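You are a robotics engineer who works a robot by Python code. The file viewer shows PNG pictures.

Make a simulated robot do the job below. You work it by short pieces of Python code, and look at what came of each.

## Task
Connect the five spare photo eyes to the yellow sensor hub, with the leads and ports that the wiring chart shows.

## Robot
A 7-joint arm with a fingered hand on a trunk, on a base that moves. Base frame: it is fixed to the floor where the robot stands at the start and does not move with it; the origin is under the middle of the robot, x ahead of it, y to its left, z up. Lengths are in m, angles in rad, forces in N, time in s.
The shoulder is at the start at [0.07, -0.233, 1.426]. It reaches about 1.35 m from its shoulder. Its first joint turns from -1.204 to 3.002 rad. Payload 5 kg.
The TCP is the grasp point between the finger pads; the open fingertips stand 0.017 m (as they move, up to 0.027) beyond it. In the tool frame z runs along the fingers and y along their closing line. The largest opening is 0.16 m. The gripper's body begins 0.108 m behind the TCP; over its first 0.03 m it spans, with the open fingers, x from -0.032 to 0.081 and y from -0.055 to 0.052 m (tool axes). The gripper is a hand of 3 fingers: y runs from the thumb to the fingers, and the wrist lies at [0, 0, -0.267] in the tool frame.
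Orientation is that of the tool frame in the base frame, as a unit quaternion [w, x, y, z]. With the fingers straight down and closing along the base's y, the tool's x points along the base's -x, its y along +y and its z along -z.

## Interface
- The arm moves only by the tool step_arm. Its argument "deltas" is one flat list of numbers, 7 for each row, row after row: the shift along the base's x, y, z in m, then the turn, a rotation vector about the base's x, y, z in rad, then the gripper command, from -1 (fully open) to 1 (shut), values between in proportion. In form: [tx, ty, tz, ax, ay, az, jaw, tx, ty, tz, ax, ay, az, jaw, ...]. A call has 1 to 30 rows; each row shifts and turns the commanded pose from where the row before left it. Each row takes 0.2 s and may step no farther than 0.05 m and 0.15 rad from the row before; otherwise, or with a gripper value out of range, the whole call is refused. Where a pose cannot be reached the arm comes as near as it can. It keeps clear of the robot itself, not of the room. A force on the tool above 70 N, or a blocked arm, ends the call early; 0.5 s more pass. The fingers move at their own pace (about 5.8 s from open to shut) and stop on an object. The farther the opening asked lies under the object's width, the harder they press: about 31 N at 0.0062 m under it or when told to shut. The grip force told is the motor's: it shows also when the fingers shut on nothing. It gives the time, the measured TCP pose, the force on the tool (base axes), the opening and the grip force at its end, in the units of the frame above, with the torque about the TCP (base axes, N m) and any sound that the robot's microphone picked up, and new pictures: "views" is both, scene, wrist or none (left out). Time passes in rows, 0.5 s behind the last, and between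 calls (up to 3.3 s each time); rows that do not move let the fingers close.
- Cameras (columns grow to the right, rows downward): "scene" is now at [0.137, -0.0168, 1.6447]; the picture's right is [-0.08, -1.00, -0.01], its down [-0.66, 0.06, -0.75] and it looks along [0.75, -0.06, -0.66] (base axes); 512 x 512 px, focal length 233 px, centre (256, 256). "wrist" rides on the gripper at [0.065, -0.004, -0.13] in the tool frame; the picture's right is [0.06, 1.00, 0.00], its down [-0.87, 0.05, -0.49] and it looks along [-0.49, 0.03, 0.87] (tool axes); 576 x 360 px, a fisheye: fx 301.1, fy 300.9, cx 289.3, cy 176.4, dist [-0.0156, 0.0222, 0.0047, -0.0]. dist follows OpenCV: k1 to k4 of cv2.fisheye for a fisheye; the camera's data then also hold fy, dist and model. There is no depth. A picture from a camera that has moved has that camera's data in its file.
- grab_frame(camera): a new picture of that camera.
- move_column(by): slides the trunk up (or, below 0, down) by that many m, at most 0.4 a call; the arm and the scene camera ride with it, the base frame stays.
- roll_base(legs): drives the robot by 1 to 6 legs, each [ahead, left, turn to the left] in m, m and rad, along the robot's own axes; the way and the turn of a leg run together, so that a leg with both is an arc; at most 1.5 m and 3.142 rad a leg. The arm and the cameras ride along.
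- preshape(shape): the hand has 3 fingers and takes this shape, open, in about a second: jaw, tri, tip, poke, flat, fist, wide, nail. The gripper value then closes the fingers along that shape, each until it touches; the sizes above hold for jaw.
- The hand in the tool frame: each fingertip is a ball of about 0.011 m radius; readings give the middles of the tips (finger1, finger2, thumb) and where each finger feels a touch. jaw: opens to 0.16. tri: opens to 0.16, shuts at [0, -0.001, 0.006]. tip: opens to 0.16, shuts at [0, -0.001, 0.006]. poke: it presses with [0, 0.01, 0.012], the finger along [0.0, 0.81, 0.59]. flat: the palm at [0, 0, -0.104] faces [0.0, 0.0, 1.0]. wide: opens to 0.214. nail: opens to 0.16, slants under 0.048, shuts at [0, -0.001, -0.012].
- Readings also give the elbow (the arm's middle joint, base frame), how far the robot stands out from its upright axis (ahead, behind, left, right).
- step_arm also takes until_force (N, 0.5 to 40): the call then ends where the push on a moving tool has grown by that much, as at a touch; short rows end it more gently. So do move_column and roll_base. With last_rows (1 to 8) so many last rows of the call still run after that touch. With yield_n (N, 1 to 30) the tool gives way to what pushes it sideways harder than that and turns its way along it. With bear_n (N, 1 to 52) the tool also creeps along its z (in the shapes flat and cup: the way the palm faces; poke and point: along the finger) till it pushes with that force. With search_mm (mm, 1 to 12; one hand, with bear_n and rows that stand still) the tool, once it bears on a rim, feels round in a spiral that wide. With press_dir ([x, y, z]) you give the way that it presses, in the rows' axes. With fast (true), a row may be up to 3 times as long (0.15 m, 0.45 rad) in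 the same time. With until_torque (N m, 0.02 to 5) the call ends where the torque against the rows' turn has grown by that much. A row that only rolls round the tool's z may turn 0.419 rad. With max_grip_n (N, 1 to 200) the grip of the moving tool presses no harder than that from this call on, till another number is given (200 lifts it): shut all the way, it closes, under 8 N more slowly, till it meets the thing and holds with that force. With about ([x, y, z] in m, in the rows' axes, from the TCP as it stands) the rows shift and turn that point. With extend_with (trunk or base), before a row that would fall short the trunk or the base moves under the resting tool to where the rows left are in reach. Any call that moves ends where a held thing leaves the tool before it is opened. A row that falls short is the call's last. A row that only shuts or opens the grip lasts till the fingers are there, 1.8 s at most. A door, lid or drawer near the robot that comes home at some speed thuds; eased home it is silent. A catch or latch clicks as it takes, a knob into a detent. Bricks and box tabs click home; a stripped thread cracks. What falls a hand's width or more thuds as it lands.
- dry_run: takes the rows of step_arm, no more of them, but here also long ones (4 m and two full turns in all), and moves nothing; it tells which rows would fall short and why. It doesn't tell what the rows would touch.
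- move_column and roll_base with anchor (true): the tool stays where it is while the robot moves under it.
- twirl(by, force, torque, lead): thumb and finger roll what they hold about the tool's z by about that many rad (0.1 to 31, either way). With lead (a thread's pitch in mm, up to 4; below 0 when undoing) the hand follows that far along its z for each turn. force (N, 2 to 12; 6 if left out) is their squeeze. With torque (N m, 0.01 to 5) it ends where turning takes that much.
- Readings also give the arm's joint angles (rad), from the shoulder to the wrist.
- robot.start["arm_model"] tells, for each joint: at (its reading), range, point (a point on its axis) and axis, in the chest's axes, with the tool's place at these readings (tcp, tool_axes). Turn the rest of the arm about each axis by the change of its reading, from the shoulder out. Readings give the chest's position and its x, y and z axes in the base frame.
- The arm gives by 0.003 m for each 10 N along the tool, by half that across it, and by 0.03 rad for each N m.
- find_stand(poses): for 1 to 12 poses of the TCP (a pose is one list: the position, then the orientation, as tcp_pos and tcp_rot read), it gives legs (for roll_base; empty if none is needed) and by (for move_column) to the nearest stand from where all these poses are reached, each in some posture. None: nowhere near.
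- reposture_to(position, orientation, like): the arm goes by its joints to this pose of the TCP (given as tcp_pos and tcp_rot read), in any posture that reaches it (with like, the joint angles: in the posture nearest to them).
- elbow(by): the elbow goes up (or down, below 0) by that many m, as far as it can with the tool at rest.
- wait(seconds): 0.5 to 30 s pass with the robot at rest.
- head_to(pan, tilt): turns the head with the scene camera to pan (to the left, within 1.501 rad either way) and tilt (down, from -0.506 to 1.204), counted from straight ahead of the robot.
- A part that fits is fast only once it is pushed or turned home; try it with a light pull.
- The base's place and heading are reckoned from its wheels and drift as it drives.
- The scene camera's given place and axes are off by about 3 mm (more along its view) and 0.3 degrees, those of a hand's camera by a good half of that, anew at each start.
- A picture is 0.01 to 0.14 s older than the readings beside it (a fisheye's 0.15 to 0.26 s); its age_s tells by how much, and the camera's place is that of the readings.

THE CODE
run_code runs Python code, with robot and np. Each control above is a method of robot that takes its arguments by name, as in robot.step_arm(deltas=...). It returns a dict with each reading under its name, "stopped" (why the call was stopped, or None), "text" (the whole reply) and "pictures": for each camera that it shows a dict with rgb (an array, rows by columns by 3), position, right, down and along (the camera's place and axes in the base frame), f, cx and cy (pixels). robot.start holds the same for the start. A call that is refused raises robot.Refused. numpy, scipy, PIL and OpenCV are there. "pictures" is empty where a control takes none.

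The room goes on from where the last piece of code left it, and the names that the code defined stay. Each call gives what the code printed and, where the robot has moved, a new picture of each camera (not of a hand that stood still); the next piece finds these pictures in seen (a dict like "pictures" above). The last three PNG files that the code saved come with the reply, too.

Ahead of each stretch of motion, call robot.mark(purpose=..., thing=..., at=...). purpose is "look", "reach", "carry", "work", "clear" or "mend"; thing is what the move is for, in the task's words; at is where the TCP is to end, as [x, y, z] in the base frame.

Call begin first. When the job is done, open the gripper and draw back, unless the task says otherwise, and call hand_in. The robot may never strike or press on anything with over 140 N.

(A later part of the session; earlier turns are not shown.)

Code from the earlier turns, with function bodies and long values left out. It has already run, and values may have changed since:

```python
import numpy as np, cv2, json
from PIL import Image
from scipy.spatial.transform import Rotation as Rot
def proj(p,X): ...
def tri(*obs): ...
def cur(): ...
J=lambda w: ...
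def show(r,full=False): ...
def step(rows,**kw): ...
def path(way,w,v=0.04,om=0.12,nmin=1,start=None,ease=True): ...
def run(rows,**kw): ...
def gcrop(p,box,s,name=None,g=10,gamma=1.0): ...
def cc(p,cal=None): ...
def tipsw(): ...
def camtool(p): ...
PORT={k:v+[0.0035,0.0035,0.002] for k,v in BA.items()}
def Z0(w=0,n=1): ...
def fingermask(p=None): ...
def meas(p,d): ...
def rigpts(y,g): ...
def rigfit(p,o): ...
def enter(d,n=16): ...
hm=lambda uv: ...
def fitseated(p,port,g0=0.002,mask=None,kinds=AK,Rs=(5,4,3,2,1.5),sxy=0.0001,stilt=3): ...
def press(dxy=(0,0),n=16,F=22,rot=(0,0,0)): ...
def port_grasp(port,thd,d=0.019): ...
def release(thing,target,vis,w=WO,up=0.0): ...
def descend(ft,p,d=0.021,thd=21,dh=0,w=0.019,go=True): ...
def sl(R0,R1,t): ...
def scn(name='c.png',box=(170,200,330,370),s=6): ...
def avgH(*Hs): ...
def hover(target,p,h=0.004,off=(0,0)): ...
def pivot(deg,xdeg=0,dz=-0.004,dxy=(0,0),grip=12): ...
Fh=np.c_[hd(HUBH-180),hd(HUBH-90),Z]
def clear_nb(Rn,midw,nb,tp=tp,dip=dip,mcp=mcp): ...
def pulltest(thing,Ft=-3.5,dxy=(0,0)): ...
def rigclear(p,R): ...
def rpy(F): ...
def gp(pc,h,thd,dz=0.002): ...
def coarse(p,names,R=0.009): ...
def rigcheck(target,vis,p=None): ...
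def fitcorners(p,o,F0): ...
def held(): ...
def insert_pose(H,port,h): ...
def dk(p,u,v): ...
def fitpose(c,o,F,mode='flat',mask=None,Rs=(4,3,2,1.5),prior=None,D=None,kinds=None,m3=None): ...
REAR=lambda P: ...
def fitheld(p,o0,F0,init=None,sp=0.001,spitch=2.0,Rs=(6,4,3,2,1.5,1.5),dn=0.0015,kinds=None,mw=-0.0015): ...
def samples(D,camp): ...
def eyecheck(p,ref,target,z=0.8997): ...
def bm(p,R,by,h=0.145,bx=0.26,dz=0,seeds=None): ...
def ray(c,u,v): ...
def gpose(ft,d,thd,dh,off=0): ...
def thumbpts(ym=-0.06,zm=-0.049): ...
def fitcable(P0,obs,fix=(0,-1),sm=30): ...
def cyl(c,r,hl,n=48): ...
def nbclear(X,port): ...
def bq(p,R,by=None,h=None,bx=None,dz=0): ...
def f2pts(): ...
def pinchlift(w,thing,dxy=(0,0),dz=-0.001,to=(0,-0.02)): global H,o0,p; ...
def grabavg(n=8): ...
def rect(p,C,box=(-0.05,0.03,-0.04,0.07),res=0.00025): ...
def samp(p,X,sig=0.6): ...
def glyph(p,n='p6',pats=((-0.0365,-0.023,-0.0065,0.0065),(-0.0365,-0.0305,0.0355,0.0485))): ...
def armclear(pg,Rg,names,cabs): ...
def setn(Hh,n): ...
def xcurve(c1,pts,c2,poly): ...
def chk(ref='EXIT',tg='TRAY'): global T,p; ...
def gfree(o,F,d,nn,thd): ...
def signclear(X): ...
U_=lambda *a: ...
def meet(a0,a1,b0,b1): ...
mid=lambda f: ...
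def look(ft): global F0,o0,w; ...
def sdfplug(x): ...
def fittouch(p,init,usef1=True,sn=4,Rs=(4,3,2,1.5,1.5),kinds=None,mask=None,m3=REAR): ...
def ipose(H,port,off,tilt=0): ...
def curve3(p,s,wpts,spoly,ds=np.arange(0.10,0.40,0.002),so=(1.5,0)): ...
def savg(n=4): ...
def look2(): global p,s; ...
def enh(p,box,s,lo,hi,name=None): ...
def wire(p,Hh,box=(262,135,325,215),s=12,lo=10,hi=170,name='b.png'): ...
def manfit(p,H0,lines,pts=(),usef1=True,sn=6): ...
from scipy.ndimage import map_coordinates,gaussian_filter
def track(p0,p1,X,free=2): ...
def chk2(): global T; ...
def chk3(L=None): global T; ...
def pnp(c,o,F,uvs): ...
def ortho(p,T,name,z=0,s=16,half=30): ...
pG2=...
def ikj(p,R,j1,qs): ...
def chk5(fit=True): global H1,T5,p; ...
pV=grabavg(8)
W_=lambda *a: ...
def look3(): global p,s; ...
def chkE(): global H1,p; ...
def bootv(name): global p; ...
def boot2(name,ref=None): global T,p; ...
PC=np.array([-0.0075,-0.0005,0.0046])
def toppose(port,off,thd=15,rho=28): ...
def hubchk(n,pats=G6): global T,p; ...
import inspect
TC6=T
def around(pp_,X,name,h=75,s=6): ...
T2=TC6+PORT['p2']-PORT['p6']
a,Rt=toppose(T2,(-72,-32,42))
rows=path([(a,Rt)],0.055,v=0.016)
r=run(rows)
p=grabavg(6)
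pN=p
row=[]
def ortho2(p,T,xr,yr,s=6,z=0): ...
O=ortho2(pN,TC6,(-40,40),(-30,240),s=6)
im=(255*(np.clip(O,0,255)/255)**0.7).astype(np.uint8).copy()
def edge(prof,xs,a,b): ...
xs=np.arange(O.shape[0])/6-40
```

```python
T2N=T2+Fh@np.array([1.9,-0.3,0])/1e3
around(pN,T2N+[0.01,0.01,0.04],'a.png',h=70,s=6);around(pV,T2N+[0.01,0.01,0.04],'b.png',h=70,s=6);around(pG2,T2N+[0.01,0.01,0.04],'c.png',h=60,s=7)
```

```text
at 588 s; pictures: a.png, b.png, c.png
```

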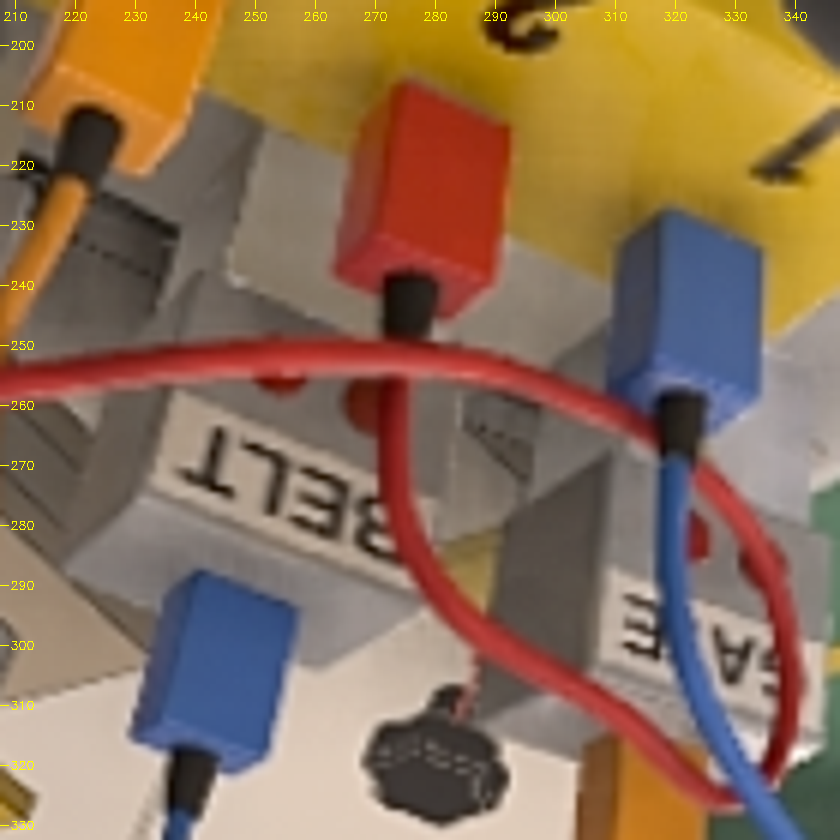

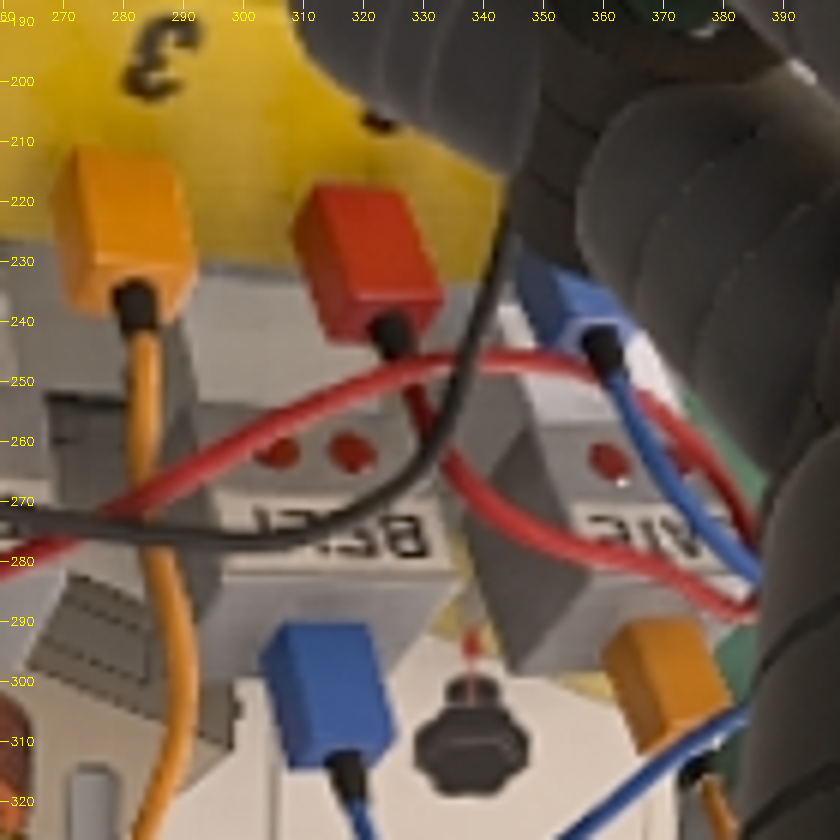

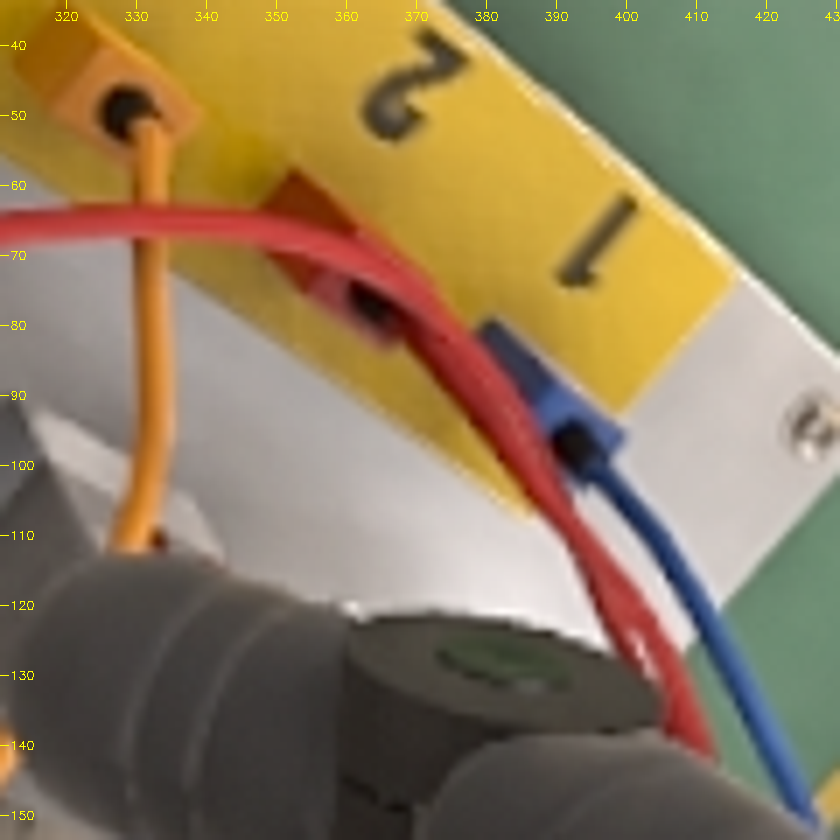

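```python
TL=T2N
rN=[(210,257),(230,253),(250,251),(265,251),(276,252),(290,254),(305,260),(315,265),(330,277),(339,298),(337,320)]
rV=[(260,282),(280,271),(300,260),(315,252.5),(328,248),(345,246),(358,249),(370,255),(380,265),(386,277)]
rG=[(310,66),(330,64.5),(350,66),(362,70),(372,76),(382,90),(392,110),(400,128)]
print('N-V');curve3(pN,cc(pV),rN,rV,so=(0,0))
print('N-G');curve3(pN,cc(pG2),rN,rG,so=(0,0))
r2=[(273,260),(273,275),(280,292),(295,304),(312,314),(327,326)]
r2V=[(328,251),(334,263),(343,272),(355,278),(370,282),(383,288)]
print('N-V own');curve3(pN,cc(pV),r2,r2V,so=(0,0))
b=[(320,270),(319,285),(322,302),(329,318),(338,331)]
bV=[(362,250),(368,261),(377,274),(386,284),(395,294)]
print('blue');curve3(pN,cc(pV),b,bV,so=(0,0))
for nm,o in (('boot2',((cc(pN),275,249),(cc(pV),326,246))),('boot1',((cc(pN),320.5,268),(cc(pV),361,249))),('boot3',((cc(pN),219.5,222),(cc(pV),283,242)))):
    X,e=tri(*o);print(nm,(1e3*(X-TL)@Fh).round(1),e)
```

```text
N-V
(210, 257) [([-62.0, -51.0, 97.0], 1.0), ([-56.0, -50.0, 94.0], 0.5), ([-51.0, -49.0, 91.0], 0.2), ([-46.0, -49.0, 88.0], 0.2), ([-42.0, -48.0, 86.0], 0.6), ([-37.0, -47.0, 84.0], 0.8), ([-34.0, -46.0, 82.0], 1.0), ([-30.0, -46.0, 80.0], 1.1), ([-25.0, -45.0, 77.0], 1.3), ([-22.0, -44.0, 75.0], 1.5), ([-16.0, -43.0, 72.0], 1.6), ([-11.0, -43.0, 69.0], 1.7), ([-6.0, -42.0, 67.0], 1.9), ([-1.0, -41.0, 64.0], 2.1), ([6.0, -40.0, 60.0], 2.2), ([11.0, -39.0, 57.0], 2.3), ([18.0, -38.0, 53.0], 2.5)]
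(230, 253) [([-45.0, -40.0, 81.0], 1.6), ([-42.0, -39.0, 79.0], 1.4), ([-38.0, -38.0, 77.0], 1.2), ([-35.0, -37.0, 75.0], 1.0), ([-32.0, -36.0, 73.0], 0.8), ([-28.0, -36.0, 71.0], 0.6), ([-25.0, -35.0, 69.0], 0.5), ([-21.0, -34.0, 67.0], 0.4), ([-16.0, -33.0, 64.0], 0.2), ([-13.0, -32.0, 62.0], 0.2), ([-8.0, -31.0, 59.0], 0.3), ([-5.0, -30.0, 57.0], 0.5), ([2.0, -28.0, 53.0], 0.6), ([9.0, -27.0, 49.0], 0.8), ([16.0, -25.0, 45.0], 0.9), ([24.0, -23.0, 40.0], 1.1), ([31.0, -21.0, 36.0], 1.3), ([39.0, -19.0, 31.0], 1.4), ([49.0, -17.0, 25.0], 1.5), ([59.0, -15.0, 18.0], 1.7), ([69.0, -12.0, 12.0], 1.8), ([79.0, -10.0, 6.0], 2.0), ([91.0, -7.0, -1.0], 2.1), ([105.0, -4.0, -9.0], 2.2), ([120.0, -0.0, -18.0], 2.3), ([135.0, 4.0, -27.0], 2.5)]
(250, 251) [([-23.0, -23.0, 61.0], 1.1), ([-15.0, -20.0, 56.0], 0.5), ([-10.0, -19.0, 53.0], 0.4), ([-7.0, -18.0, 50.0], 0.2), ([-2.0, -16.0, 47.0], 0.3), ([4.0, -14.0, 43.0], 0.4), ([9.0, -13.0, 40.0], 0.5), ([16.0, -11.0, 36.0], 0.7), ([20.0, -9.0, 33.0], 0.9), ([27.0, -7.0, 28.0], 1.1), ([33.0, -5.0, 24.0], 1.3), ([40.0, -3.0, 20.0], 1.5), ([48.0, -0.0, 15.0], 1.7), ([58.0, 3.0, 8.0], 1.8), ([69.0, 6.0, 1.0], 2.0), ([82.0, 10.0, -7.0], 2.2), ([97.0, 15.0, -17.0], 2.3), ([111.0, 20.0, -26.0], 2.5)]
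(265, 251) [([-13.0, -10.0, 49.0], 0.7), ([-8.0, -8.0, 46.0], 0.4), ([-5.0, -7.0, 44.0], 0.1), ([-0.0, -5.0, 41.0], 0.4), ([4.0, -3.0, 38.0], 0.7), ([9.0, -1.0, 34.0], 1.0), ([25.0, 5.0, 24.0], 1.9), ([33.0, 8.0, 18.0], 2.2), ([39.0, 10.0, 14.0], 2.4)]
(276, 252) [([-12.0, -1.0, 45.0], 0.5), ([-5.0, 1.0, 41.0], 0.4), ([-1.0, 3.0, 38.0], 0.7), ([4.0, 5.0, 35.0], 1.1)]
(290, 254) [([-4.0, 13.0, 37.0], 0.4), ([2.0, 16.0, 32.0], 0.4)]
(305, 260) [([-5.0, 26.0, 37.0], 0.1)]
(315, 265) [([1.0, 39.0, 33.0], 0.1)]
(330, 277) [([11.0, 61.0, 32.0], 0.3)]
(339, 298) [([13.0, 73.0, 47.0], 0.4)]
(337, 320) []
N-G
(210, 257) [([1.0, -41.0, 63.0], 0.6)]
(230, 253) [([-3.0, -30.0, 56.0], 0.6)]
(250, 251) [([-4.0, -17.0, 48.0], 0.9)]
(265, 251) [([-5.0, -7.0, 44.0], 0.2)]
(276, 252) [([-4.0, 2.0, 40.0], 0.7)]
(290, 254) [([-2.0, 14.0, 35.0], 0.6)]
(305, 260) [([4.0, 31.0, 30.0], 0.6)]
(315, 265) [([7.0, 42.0, 29.0], 0.7)]
(330, 277) [([16.0, 65.0, 28.0], 0.2)]
(339, 298) []
(337, 320) []
N-V own
(273, 260) [([-7.0, -0.0, 49.0], 0.3)]
(273, 275) [([-6.0, 2.0, 60.0], 0.2)]
(280, 292) [([-6.0, 9.0, 70.0], 0.4)]
(295, 304) [([2.0, 27.0, 71.0], 0.5)]
(312, 314) [([7.0, 45.0, 72.0], 0.1)]
(327, 326) [([15.0, 65.0, 74.0], 0.2)]
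blue
(320, 270) [([-7.0, 39.0, 41.0], 0.7)]
(319, 285) [([-10.0, 37.0, 56.0], 0.4)]
(322, 302) [([-7.0, 43.0, 67.0], 0.3)]
(329, 318) [([4.0, 58.0, 72.0], 0.3)]
(338, 331) [([20.0, 80.0, 73.0], 0.3)]
boot2 [-5.9 -0.2 39.1] [0.0004, 0.0004]
boot1 [-2.8 41.7 36.8] [0.0003, 0.0003]
boot3 [ -8.  -44.   40.2] [0.0002, 0.0002]
at 588 s; pictures: none, as the robot has not moved
```

```python
T=T2+Fh@np.array([1.0,-0.3,0])/1e3
a1,Rt=toppose(T,(-50,-12,62));a2,_=toppose(T,(-24,-1,70))
rows=path([(a1,Rt),(a2,Rt)],0.012,v=0.011,start=camtool(pN));print(len(rows))
a3,_=toppose(T,(0,0,38))
print(robot.dry_run(deltas=[float(x) for x in np.ravel(np.r_[rows,[np.r_[a3-a2,0,0,0,J(0.012)]]])])['text'][:300])
robot.mark(purpose="reach",thing="red lead's plug in port 2",at=[float(x) for x in toppose(T,(0,0,45))[0]])
r=run(rows);show(r)
p=grabavg(4);pc,Rc=camtool(p)
print('pinch by cam',(1e3*(pc+Rc@PC-T)@Fh).round(1),'fingers',(1e3*(tipsw()-T)@Fh).round(1).tolist())
around(p,T+[0,0,0.04],'a.png',h=70,s=7);ortho(p,T,'o.png',s=10)
```

```text
7
every row is in reach
fingertips at the last pose, as now bent (base frame): [[0.811, -0.409, 0.882], [0.838, -0.398, 0.889], [0.851, -0.475, 0.896]]
t: 589.6; stopped: None; tcp_pos: [0.8104, -0.4358, 0.9273]; tcp_rot: [0.125, -0.187, 0.974, -0.039]; wrist_force: [-0.2, 0.2, -0.2]; moment: [0.02, 0.01, -0.02]; width: 0.0129; finger_force: 0.0; joint angles: [1.063, 1.749, -1.758, 1.77, -0.623, -0.112, -0.253]; elbow: [0.3893, -0.4511, 1.5549]; fingertips: [[0.0149, 0.0175, 0.0058], [-0.0148, 0.017, 0.0057], [0.0007, -0.0176, 0.0051]]; joints allow a turn about the tool's z of: [3.316, -2.793]
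pinch by cam [-23.9   0.3  69.8] fingers [[-51.8, 5.1, 61.3], [-26.3, 18.6, 68.3], [-24.0, -19.3, 69.5]]
at 590 s; pictures: scene, wrist, a.png, o.png
```

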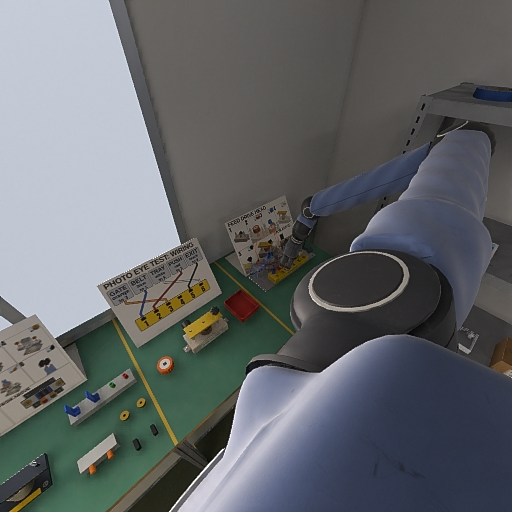

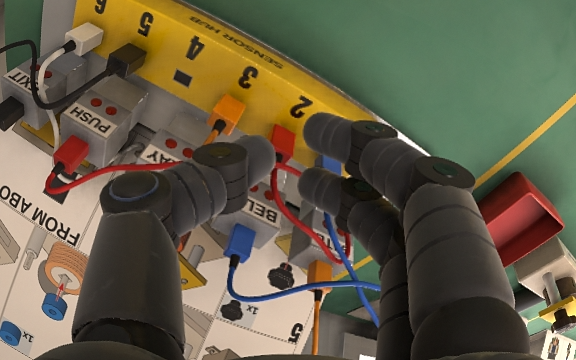

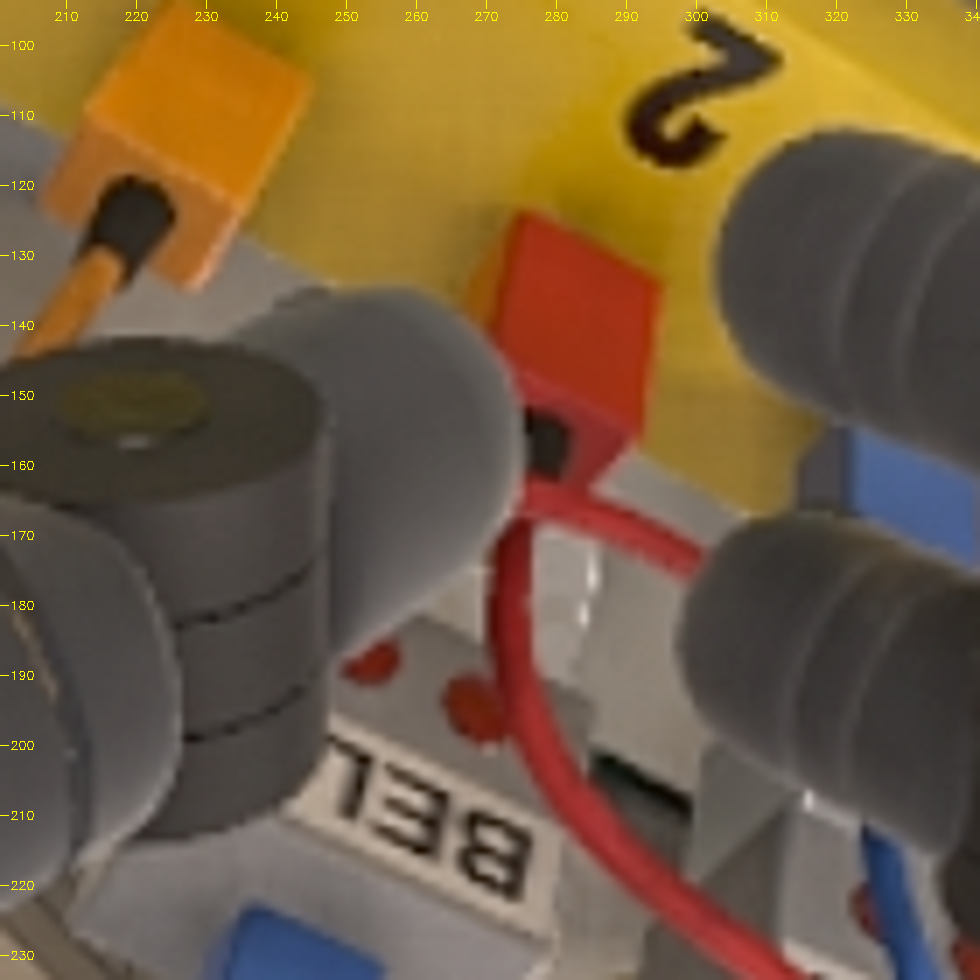

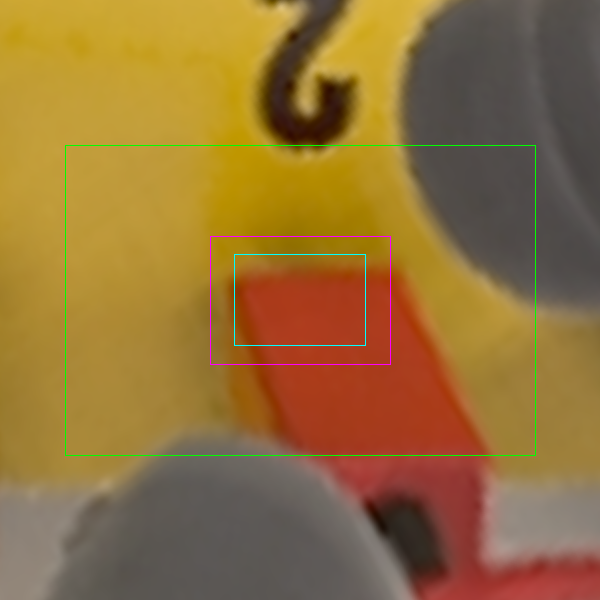

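```python
T=T+Fh@np.array([2.1,0.5,0])/1e3;T2=T.copy();pB2=p
a1,_=toppose(T,(-12,0,66));a2,_=toppose(T,(-4,0,55));a3,_=toppose(T,(-0.5,0.3,46))
r=run(path([(a1,Rc),(a2,Rc),(a3,Rc)],0.012,v=0.005,start=camtool(p)),until_force=6);show(r)
p=grabavg(4);pc,Rc=camtool(p)
print('pinch by cam',(1e3*(pc+Rc@PC-T)@Fh).round(1),'fingers',(1e3*(tipsw()-T)@Fh).round(1).tolist())
around(p,T+[0,0,0.04],'a.png',h=70,s=7);ortho(p,T,'o.png',s=10)
```

```text
t: 591.8; stopped: None; tcp_pos: [0.8365, -0.4378, 0.9068]; tcp_rot: [0.125, -0.187, 0.974, -0.038]; wrist_force: [-1.2, 0.6, 4.6]; moment: [0.01, -0.04, -0.02]; width: 0.0121; finger_force: 0.1; joint angles: [1.047, 1.688, -1.761, 1.703, -0.602, -0.099, -0.248]; elbow: [0.4196, -0.4483, 1.5414]; fingertips: [[0.0149, 0.0175, 0.0058], [-0.0149, 0.0148, 0.0058], [-0.0002, -0.0173, 0.0037]]; joints allow a turn about the tool's z of: [3.316, -2.793]
pinch by cam [-0.1 -1.2 48.3] fingers [[-27.7, 5.4, 40.8], [-1.1, 17.0, 48.0], [0.4, -18.2, 50.5]]
at 592 s; pictures: scene, wrist, a.png, o.png
```

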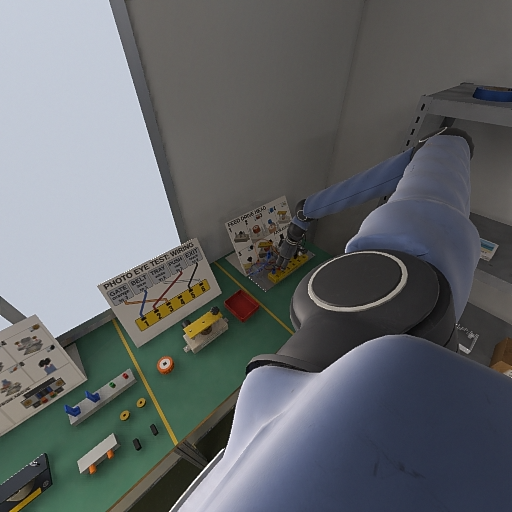

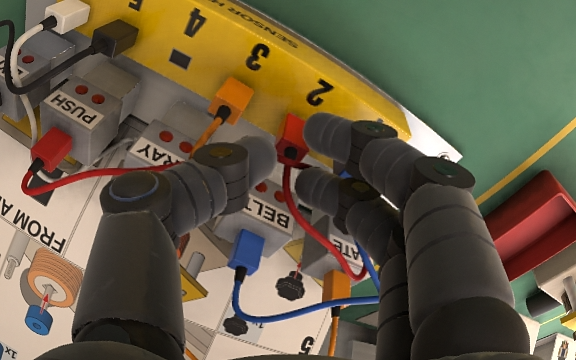

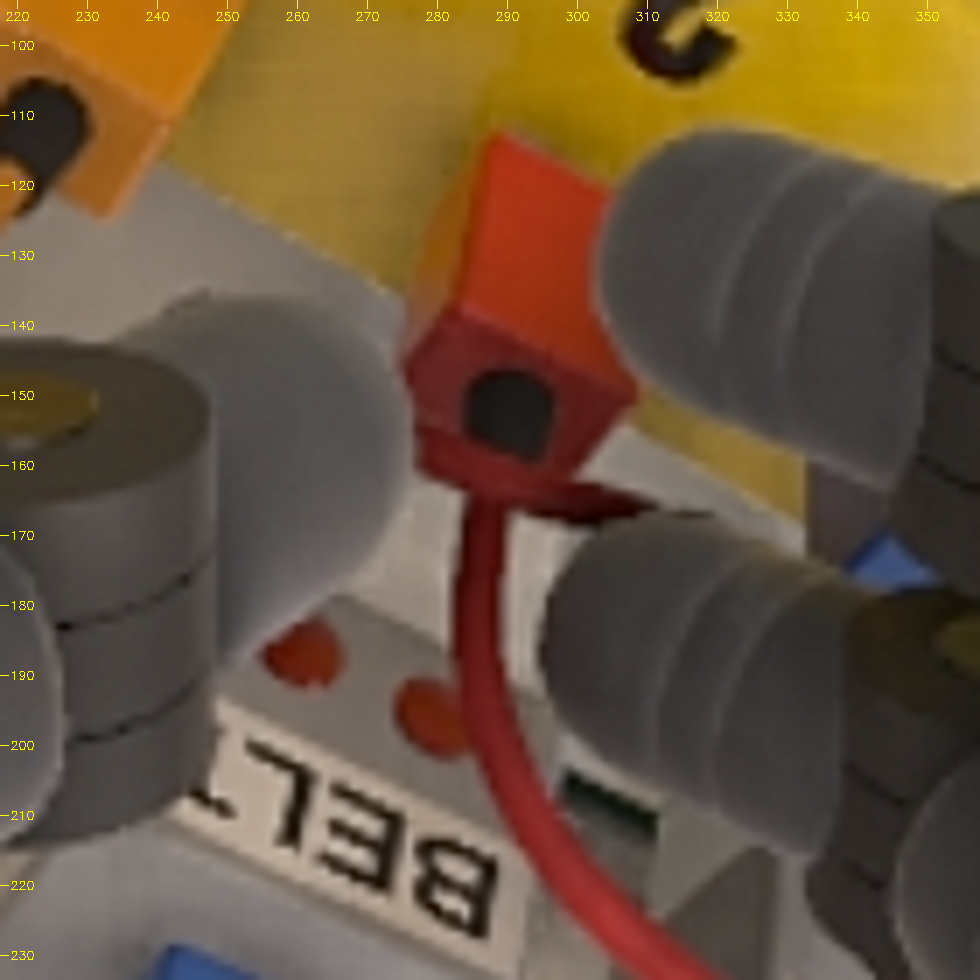

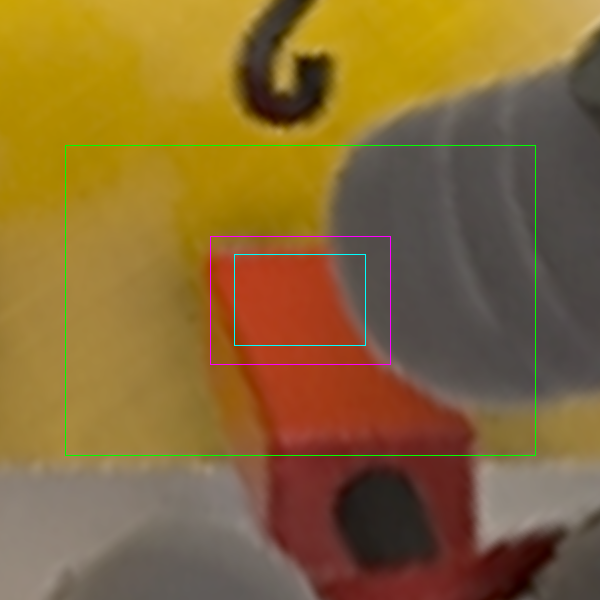

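```python
robot.mark(purpose="work",thing="red lead's plug in port 2",at=[float(x) for x in toppose(T,(0,-1,41))[0]])
r=step(Z0(0,2),max_grip_n=3);show(r)
p=grabavg(3);pc,Rc=camtool(p)
print('pinch by cam',(1e3*(pc+Rc@PC-T)@Fh).round(1),'fingers',(1e3*(tipsw()-T)@Fh).round(1).tolist())
around(p,T+[0,0,0.04],'a.png',h=100,s=5)
```

```text
t: 593.2; stopped: None; tcp_pos: [0.8372, -0.4396, 0.9049]; tcp_rot: [0.125, -0.187, 0.974, -0.039]; wrist_force: [-0.4, -1.4, 1.2]; moment: [-0.04, -0.04, 0.0]; width: 0.0; finger_force: 3.1; joint angles: [1.045, 1.686, -1.761, 1.703, -0.6, -0.101, -0.248]; elbow: [0.4228, -0.4462, 1.5389]; mean force: [-0.75, -0.44, 3.26]; fingertips: [[0.0148, 0.0059, 0.0054], [-0.0151, 0.0116, 0.0086], [0.0001, -0.0108, 0.0059]]; joints allow a turn about the tool's z of: [3.316, -2.793]
pinch by cam [-0.4 -1.5 46.7] fingers [[-21.6, -6.5, 40.7], [2.1, 12.6, 43.8], [-1.4, -14.3, 45.7]]
at 593 s; pictures: scene, wrist, a.png
```

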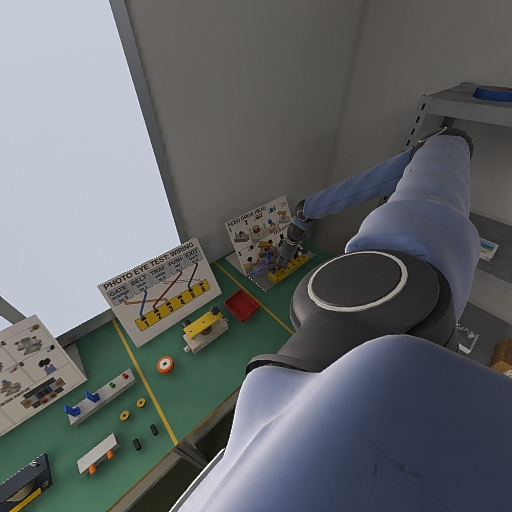

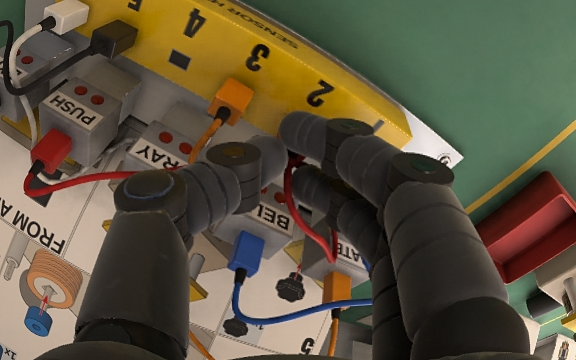

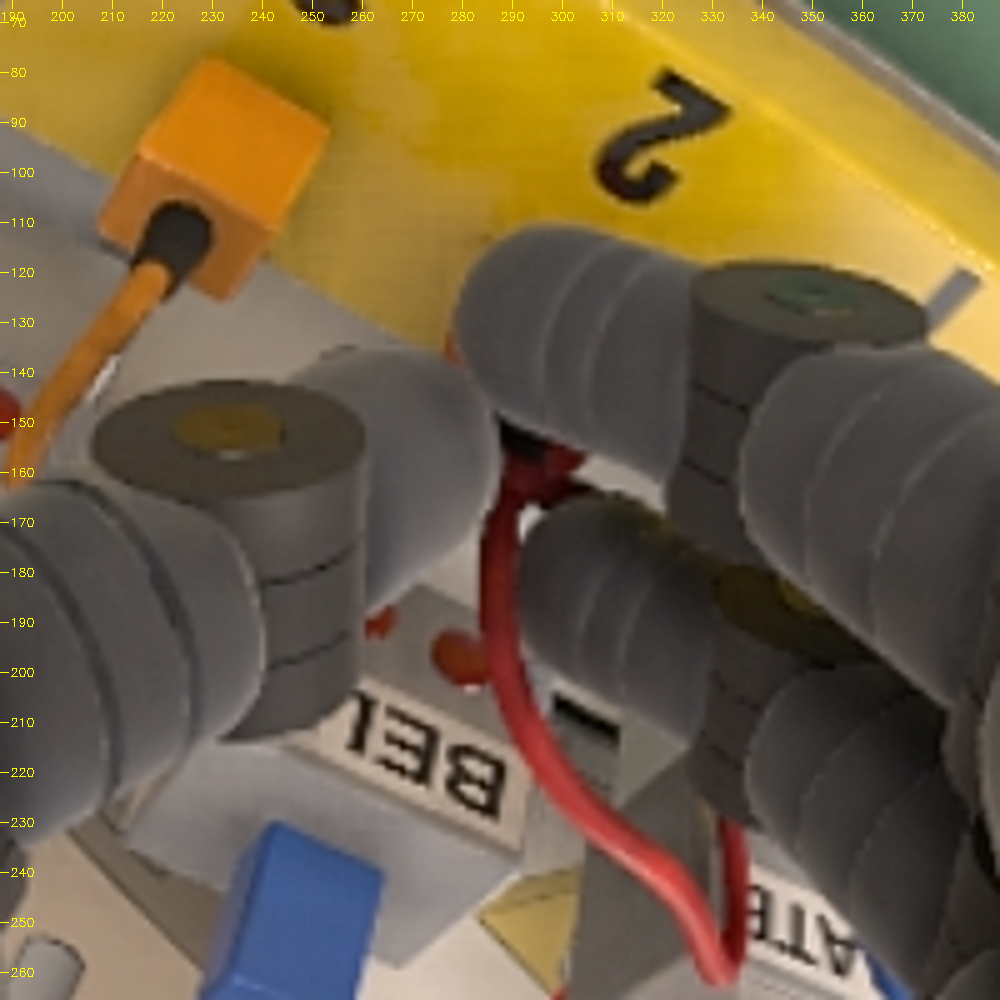

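```python
d=Fh@np.array([0,0,-1.2])/1e3
r=step(np.array([np.r_[d,0,0,0,J(0)]]*15),until_force=18);show(r)
p=grabavg(3);pc,Rc=camtool(p)
print('pinch by cam',(1e3*(pc+Rc@PC-T)@Fh).round(1),'fingers',(1e3*(tipsw()-T)@Fh).round(1).tolist())
around(p,T+[0,0,0.04],'a.png',h=100,s=5)
```

```text
t: 596.0; stopped: stopped in row 11: the force on the tool changed by as much as was asked; the commanded pose now lies on the row's line, as far along as the tool got; tcp_pos: [0.8395, -0.4377, 0.9018]; tcp_rot: [0.128, -0.187, 0.973, -0.04]; wrist_force: [-0.4, -1.5, 3.5]; moment: [-0.01, -0.04, -0.02]; width: 0.0; finger_force: 2.7; joint angles: [1.035, 1.682, -1.761, 1.7, -0.586, -0.103, -0.248]; elbow: [0.4246, -0.4464, 1.5362]; fingertips: [[0.0148, 0.0059, 0.0054], [-0.0151, 0.0119, 0.0073], [0.0002, -0.0111, 0.0051]]; joints allow a turn about the tool's z of: [3.142, -2.793]; stopped in row 11: the force on the tool changed by as much as was asked; the commanded pose now lies on the row's line, as far along as the tool got
pinch by cam [ 0.7 -0.8 42.7] fingers [[-19.5, -4.4, 37.6], [3.8, 15.0, 42.0], [0.6, -12.5, 43.4]]
at 596 s; pictures: scene, wrist, a.png
```

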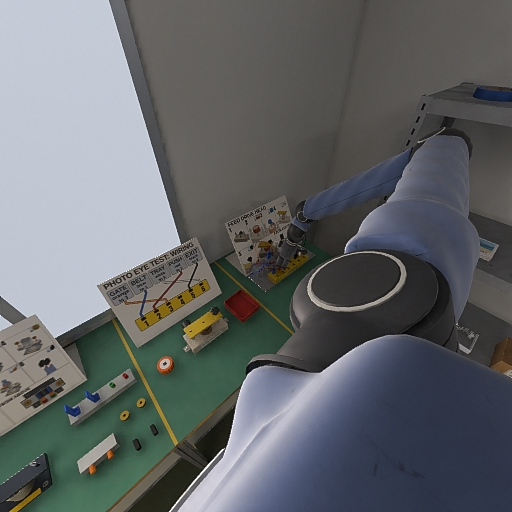

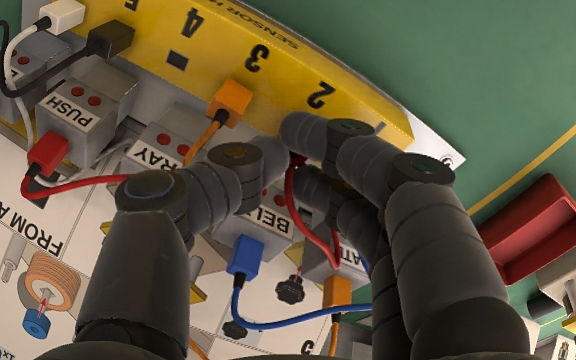

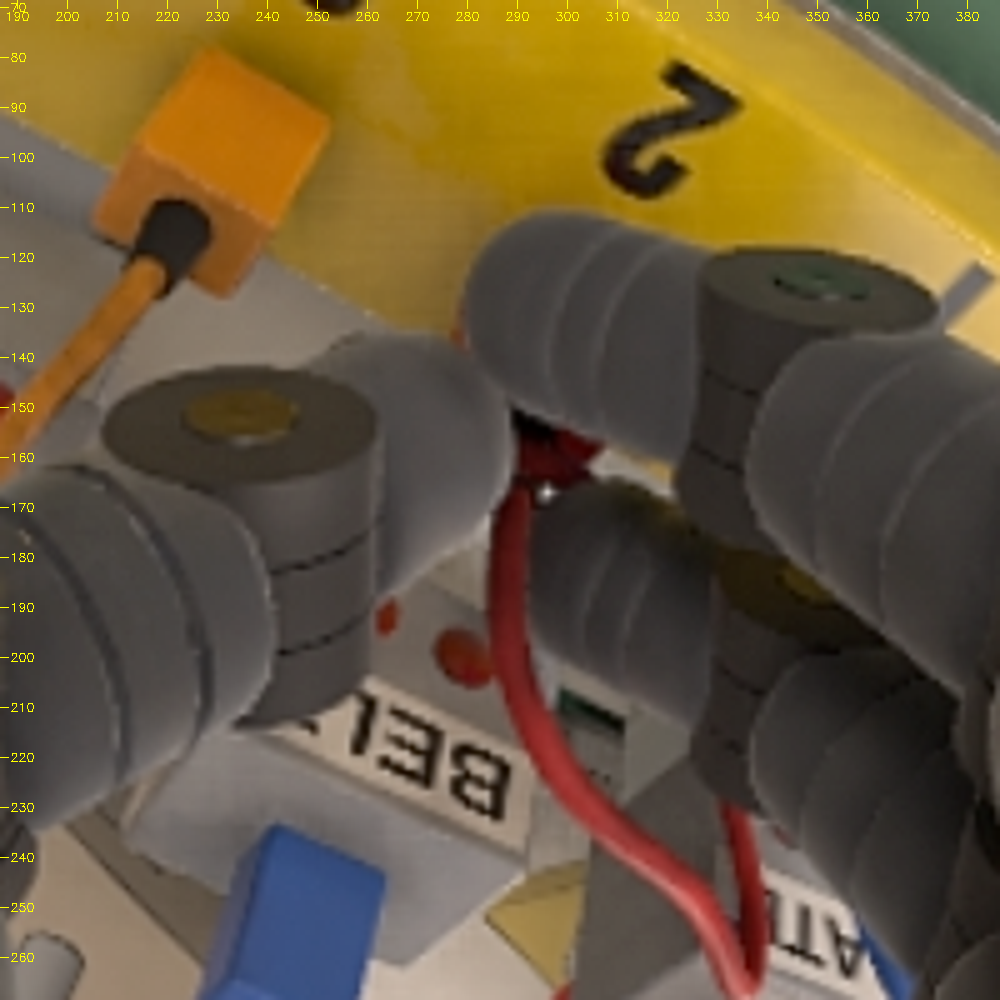

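```python
r=step([[0,0,0.002,0,0,0,J(0.012)],[0,0,0,0,0,0,J(0.012)]]);show(r)
p=grabavg(5);pc,Rc=camtool(p)
print('pinch by cam',(1e3*(pc+Rc@PC-T)@Fh).round(1),'fingers',(1e3*(tipsw()-T)@Fh).round(1).tolist())
around(p,T+[0,0,0.04],'a.png',h=70,s=7);ortho(p,T,'o.png',s=10)
```

```text
t: 596.9; stopped: None; tcp_pos: [0.837, -0.4399, 0.9016]; tcp_rot: [0.127, -0.189, 0.973, -0.039]; wrist_force: [-1.2, 1.9, 0.5]; moment: [0.01, 0.0, 0.01]; width: 0.013; finger_force: 0.0; joint angles: [1.035, 1.682, -1.759, 1.7, -0.59, -0.101, -0.25]; elbow: [0.4208, -0.4483, 1.5397]; fingertips: [[0.0147, 0.0161, 0.0071], [-0.0154, 0.0172, 0.0061], [0.0, -0.0181, 0.004]]; joints allow a turn about the tool's z of: [3.316, -2.793]
pinch by cam [-1.  -0.4 45.3] fingers [[-25.9, 2.2, 34.5], [-1.0, 17.4, 42.3], [1.4, -21.0, 45.1]]
at 597 s; pictures: scene, wrist, a.png, o.png
```

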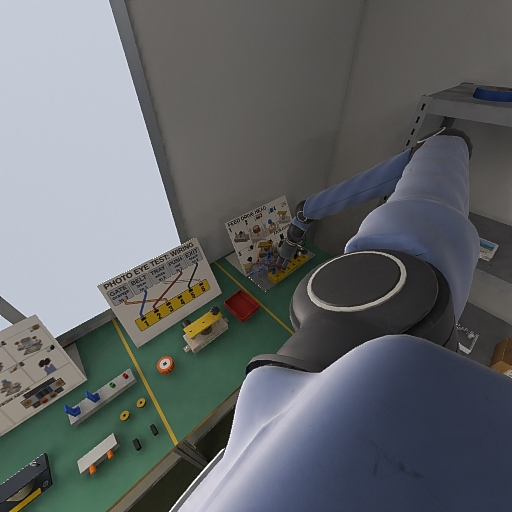

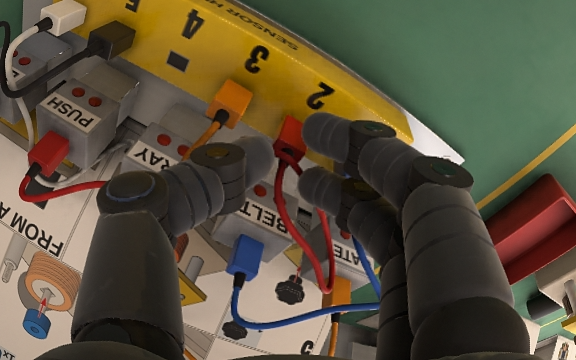

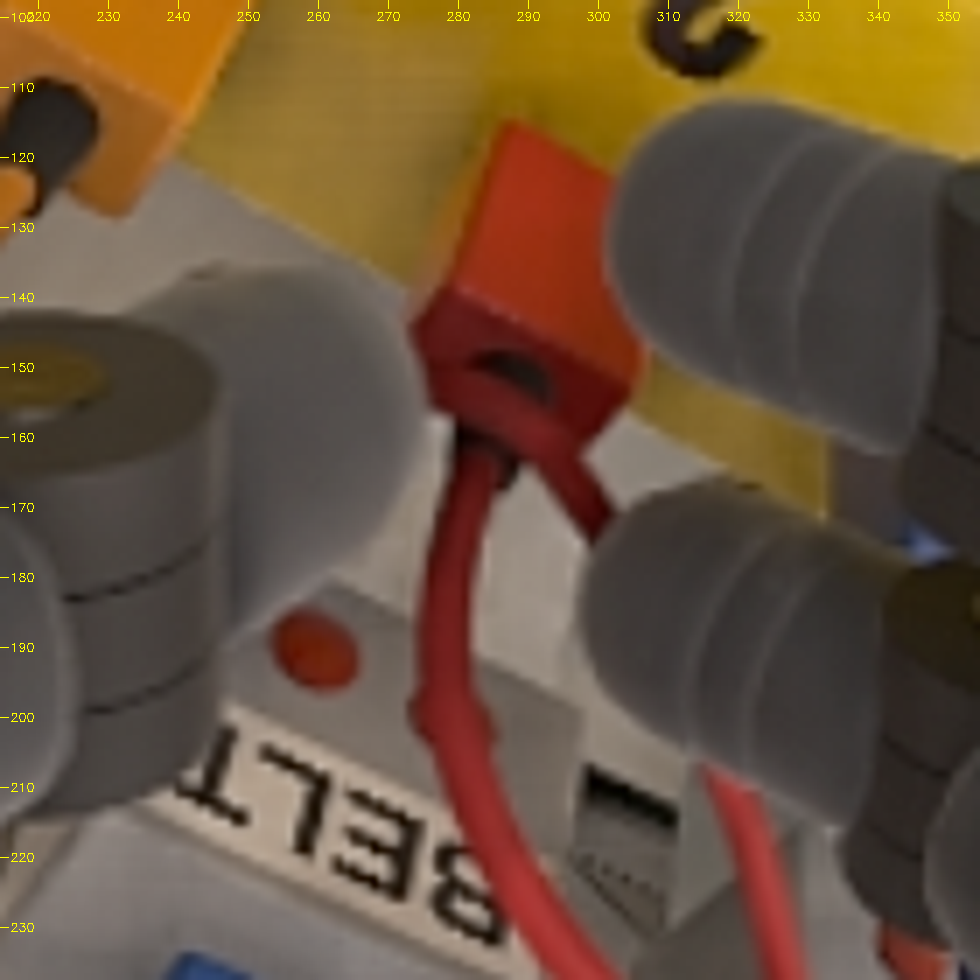

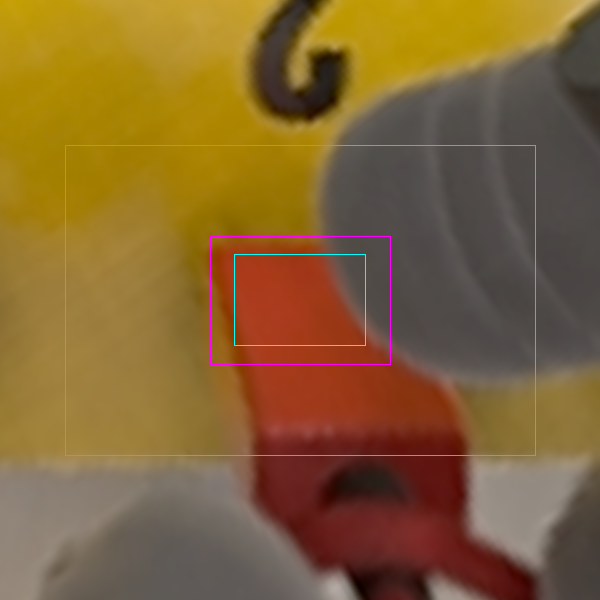

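```python
def sphpts(R,pos,shut=True):
    tips={'f1':(0.0148,0.0059,0.0054),'f2':(-0.0151,0.0119,0.0073),'th':(0.0002,-0.0111,0.0051),'f2j':(-0.015,0.036,-0.011),'f1j':(0.015,0.031,-0.011),'thj':(0,-0.024,-0.024)}
    return {k:(1e3*(pos+R@np.array(v)-T)@Fh).round(1).tolist() for k,v in tips.items()}
for ang in (0,12):
    a,Rt=toppose(T,(0,0,41));Rr=Rot.from_rotvec(Fh[:,0]*np.radians(ang)).as_matrix()@Rt
    pos=a+Rt@PC-Rr@PC;print(ang,sphpts(Rr,pos))
    p0,R0=cur()
    print(robot.dry_run(deltas=[float(x) for x in np.r_[pos-p0,Rot.from_matrix(Rr@R0.T).as_rotvec(),J(0)]])['text'][:200])
print(Fh)
s_=savg() if len(inspect.signature(savg).parameters)==0 else savg(8)
gcrop(s_,(240,225,310,295),14,'s.png',gamma=0.7)
gcrop(p,(290,130,410,330),5,'a.png',gamma=0.6)
```

```text
0 {'f1': [-21.7, -4.8, 34.4], 'f2': [1.6, 14.5, 38.6], 'th': [-1.6, -13.0, 40.0], 'f2j': [-14.2, 35.7, 53.3], 'f1j': [-37.5, 17.2, 47.1], 'thj': [-3.1, -24.3, 69.8]}
every row is in reach
fingertips at the last pose, as now bent (base frame): [[0.82, -0.428, 0.886], [0.847, -0.416, 0.894], [0.845, -0.454, 0.897]]
12 {'f1': [-21.7, -3.3, 33.5], 'f2': [1.6, 14.7, 41.7], 'th': [-1.6, -12.5, 37.4], 'f2j': [-14.2, 32.4, 60.5], 'f1j': [-37.5, 15.6, 50.6], 'thj': [-3.1, -29.7, 64.1]}
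every row is in reach
fingertips at the last pose, as now bent (base frame): [[0.821, -0.426, 0.887], [0.847, -0.416, 0.898], [0.845, -0.454, 0.893]]
[[ 0.9941  0.1089  0.    ]
 [-0.1089  0.9941  0.    ]
 [ 0.      0.      1.    ]]
at 597 s; pictures: scene, wrist, s.png, a.png
```

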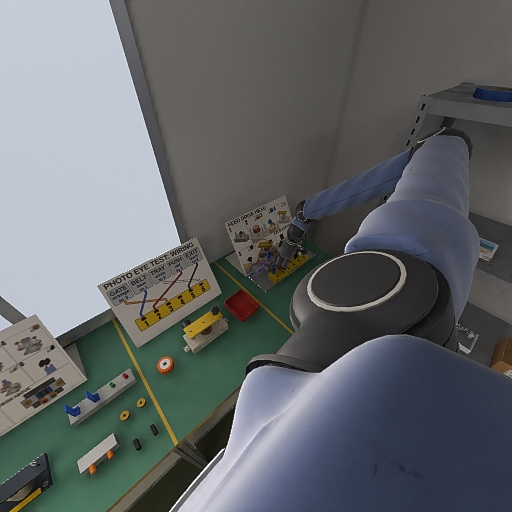

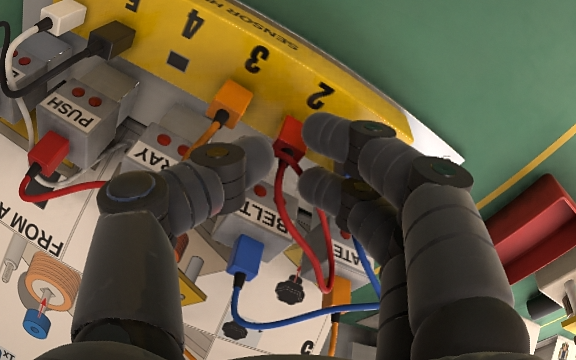

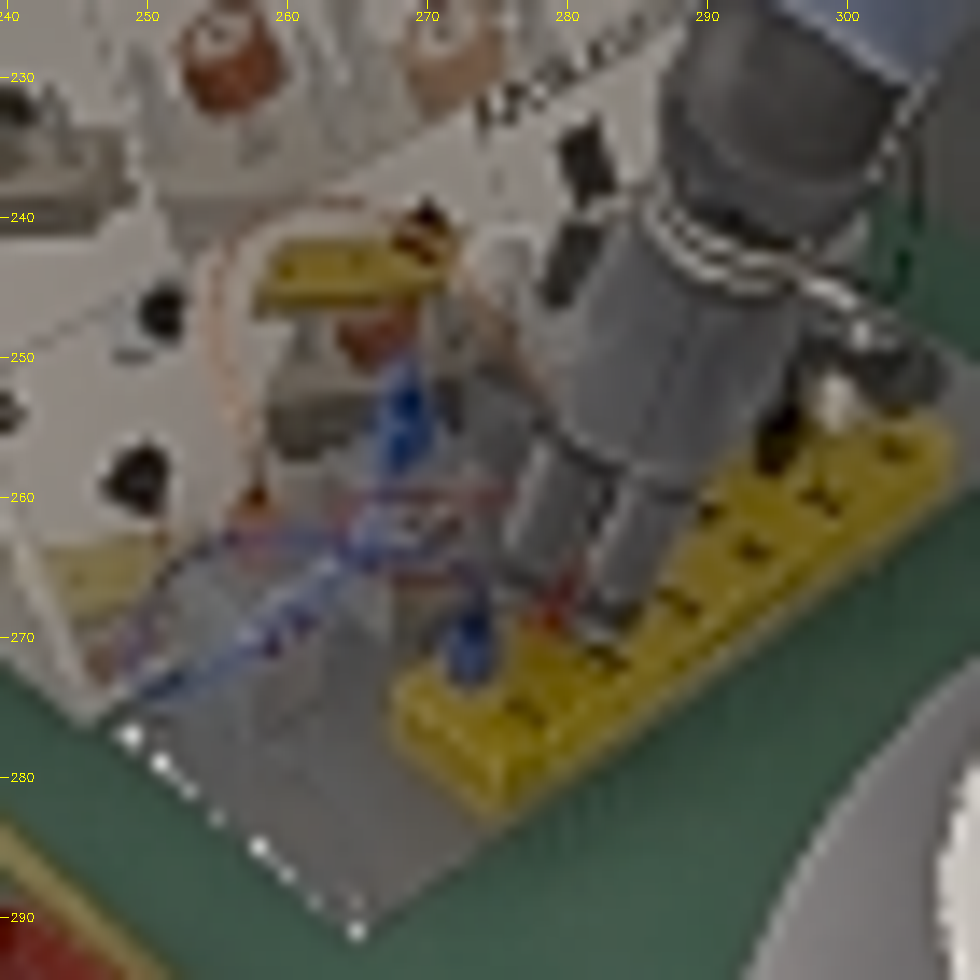

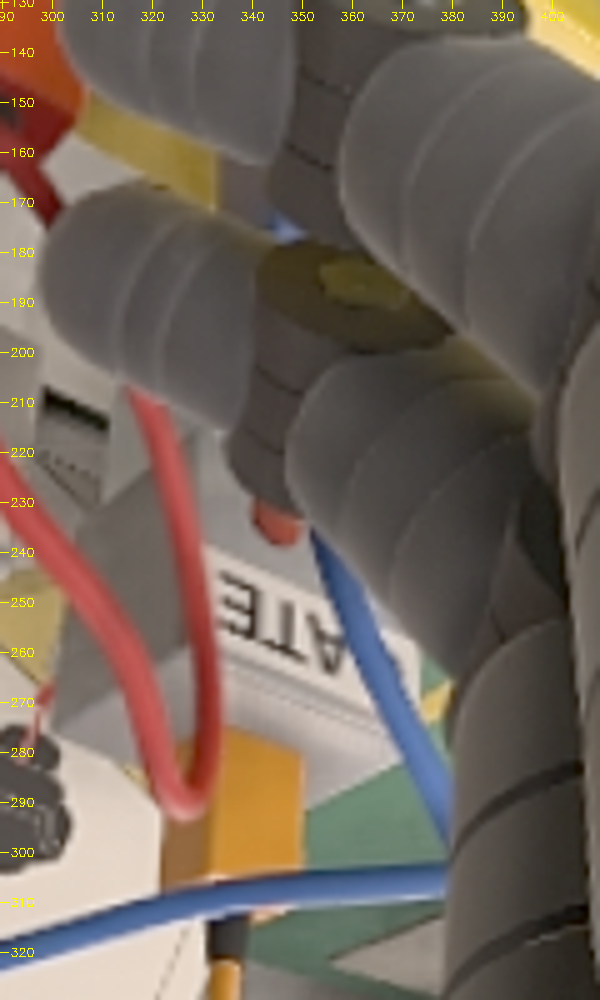

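```python
robot.mark(purpose="work",thing="red lead's plug in port 2",at=[float(x) for x in toppose(T,(0,-1,39))[0]])
Rr=Rot.from_rotvec(Fh[:,0]*np.radians(9)).as_matrix()@Rc
pos=T+Fh@np.array([-1.5,-1,45])/1e3-Rr@PC
rows=path([(pos,Rr)],0,v=0.005,om=0.04,start=camtool(p));print(len(rows))
r=step(np.r_[rows,Z0(0,1)],max_grip_n=3);show(r)
p=grabavg(3);pc,Rc=camtool(p)
print('pinch by cam',(1e3*(pc+Rc@PC-T)@Fh).round(1),'fingers',(1e3*(tipsw()-T)@Fh).round(1).tolist())
around(p,T+[0,0,0.04],'a.png',h=70,s=7)
```

```text
4
t: 598.6; stopped: None; tcp_pos: [0.8366, -0.4404, 0.9024]; tcp_rot: [0.146, -0.177, 0.973, 0.034]; wrist_force: [0.6, -2.2, 3.2]; moment: [-0.13, -0.08, -0.03]; width: 0.0002; finger_force: 2.8; joint angles: [1.026, 1.691, -1.772, 1.628, -0.538, 0.108, -0.253]; elbow: [0.4205, -0.4484, 1.5406]; fingertips: [[0.0146, 0.003, 0.0052], [-0.0155, 0.0083, 0.0072], [-0.0002, -0.0112, 0.0056]]; touch: [None, [-0.0092, 0.0019, 0.0114], None]; joints allow a turn about the tool's z of: [3.316, -2.793]
pinch by cam [-0.5 -2.5 44.6] fingers [[-20.7, -8.4, 38.3], [3.1, 9.5, 45.4], [-1.5, -14.7, 42.1]]
at 599 s; pictures: scene, wrist, a.png
```

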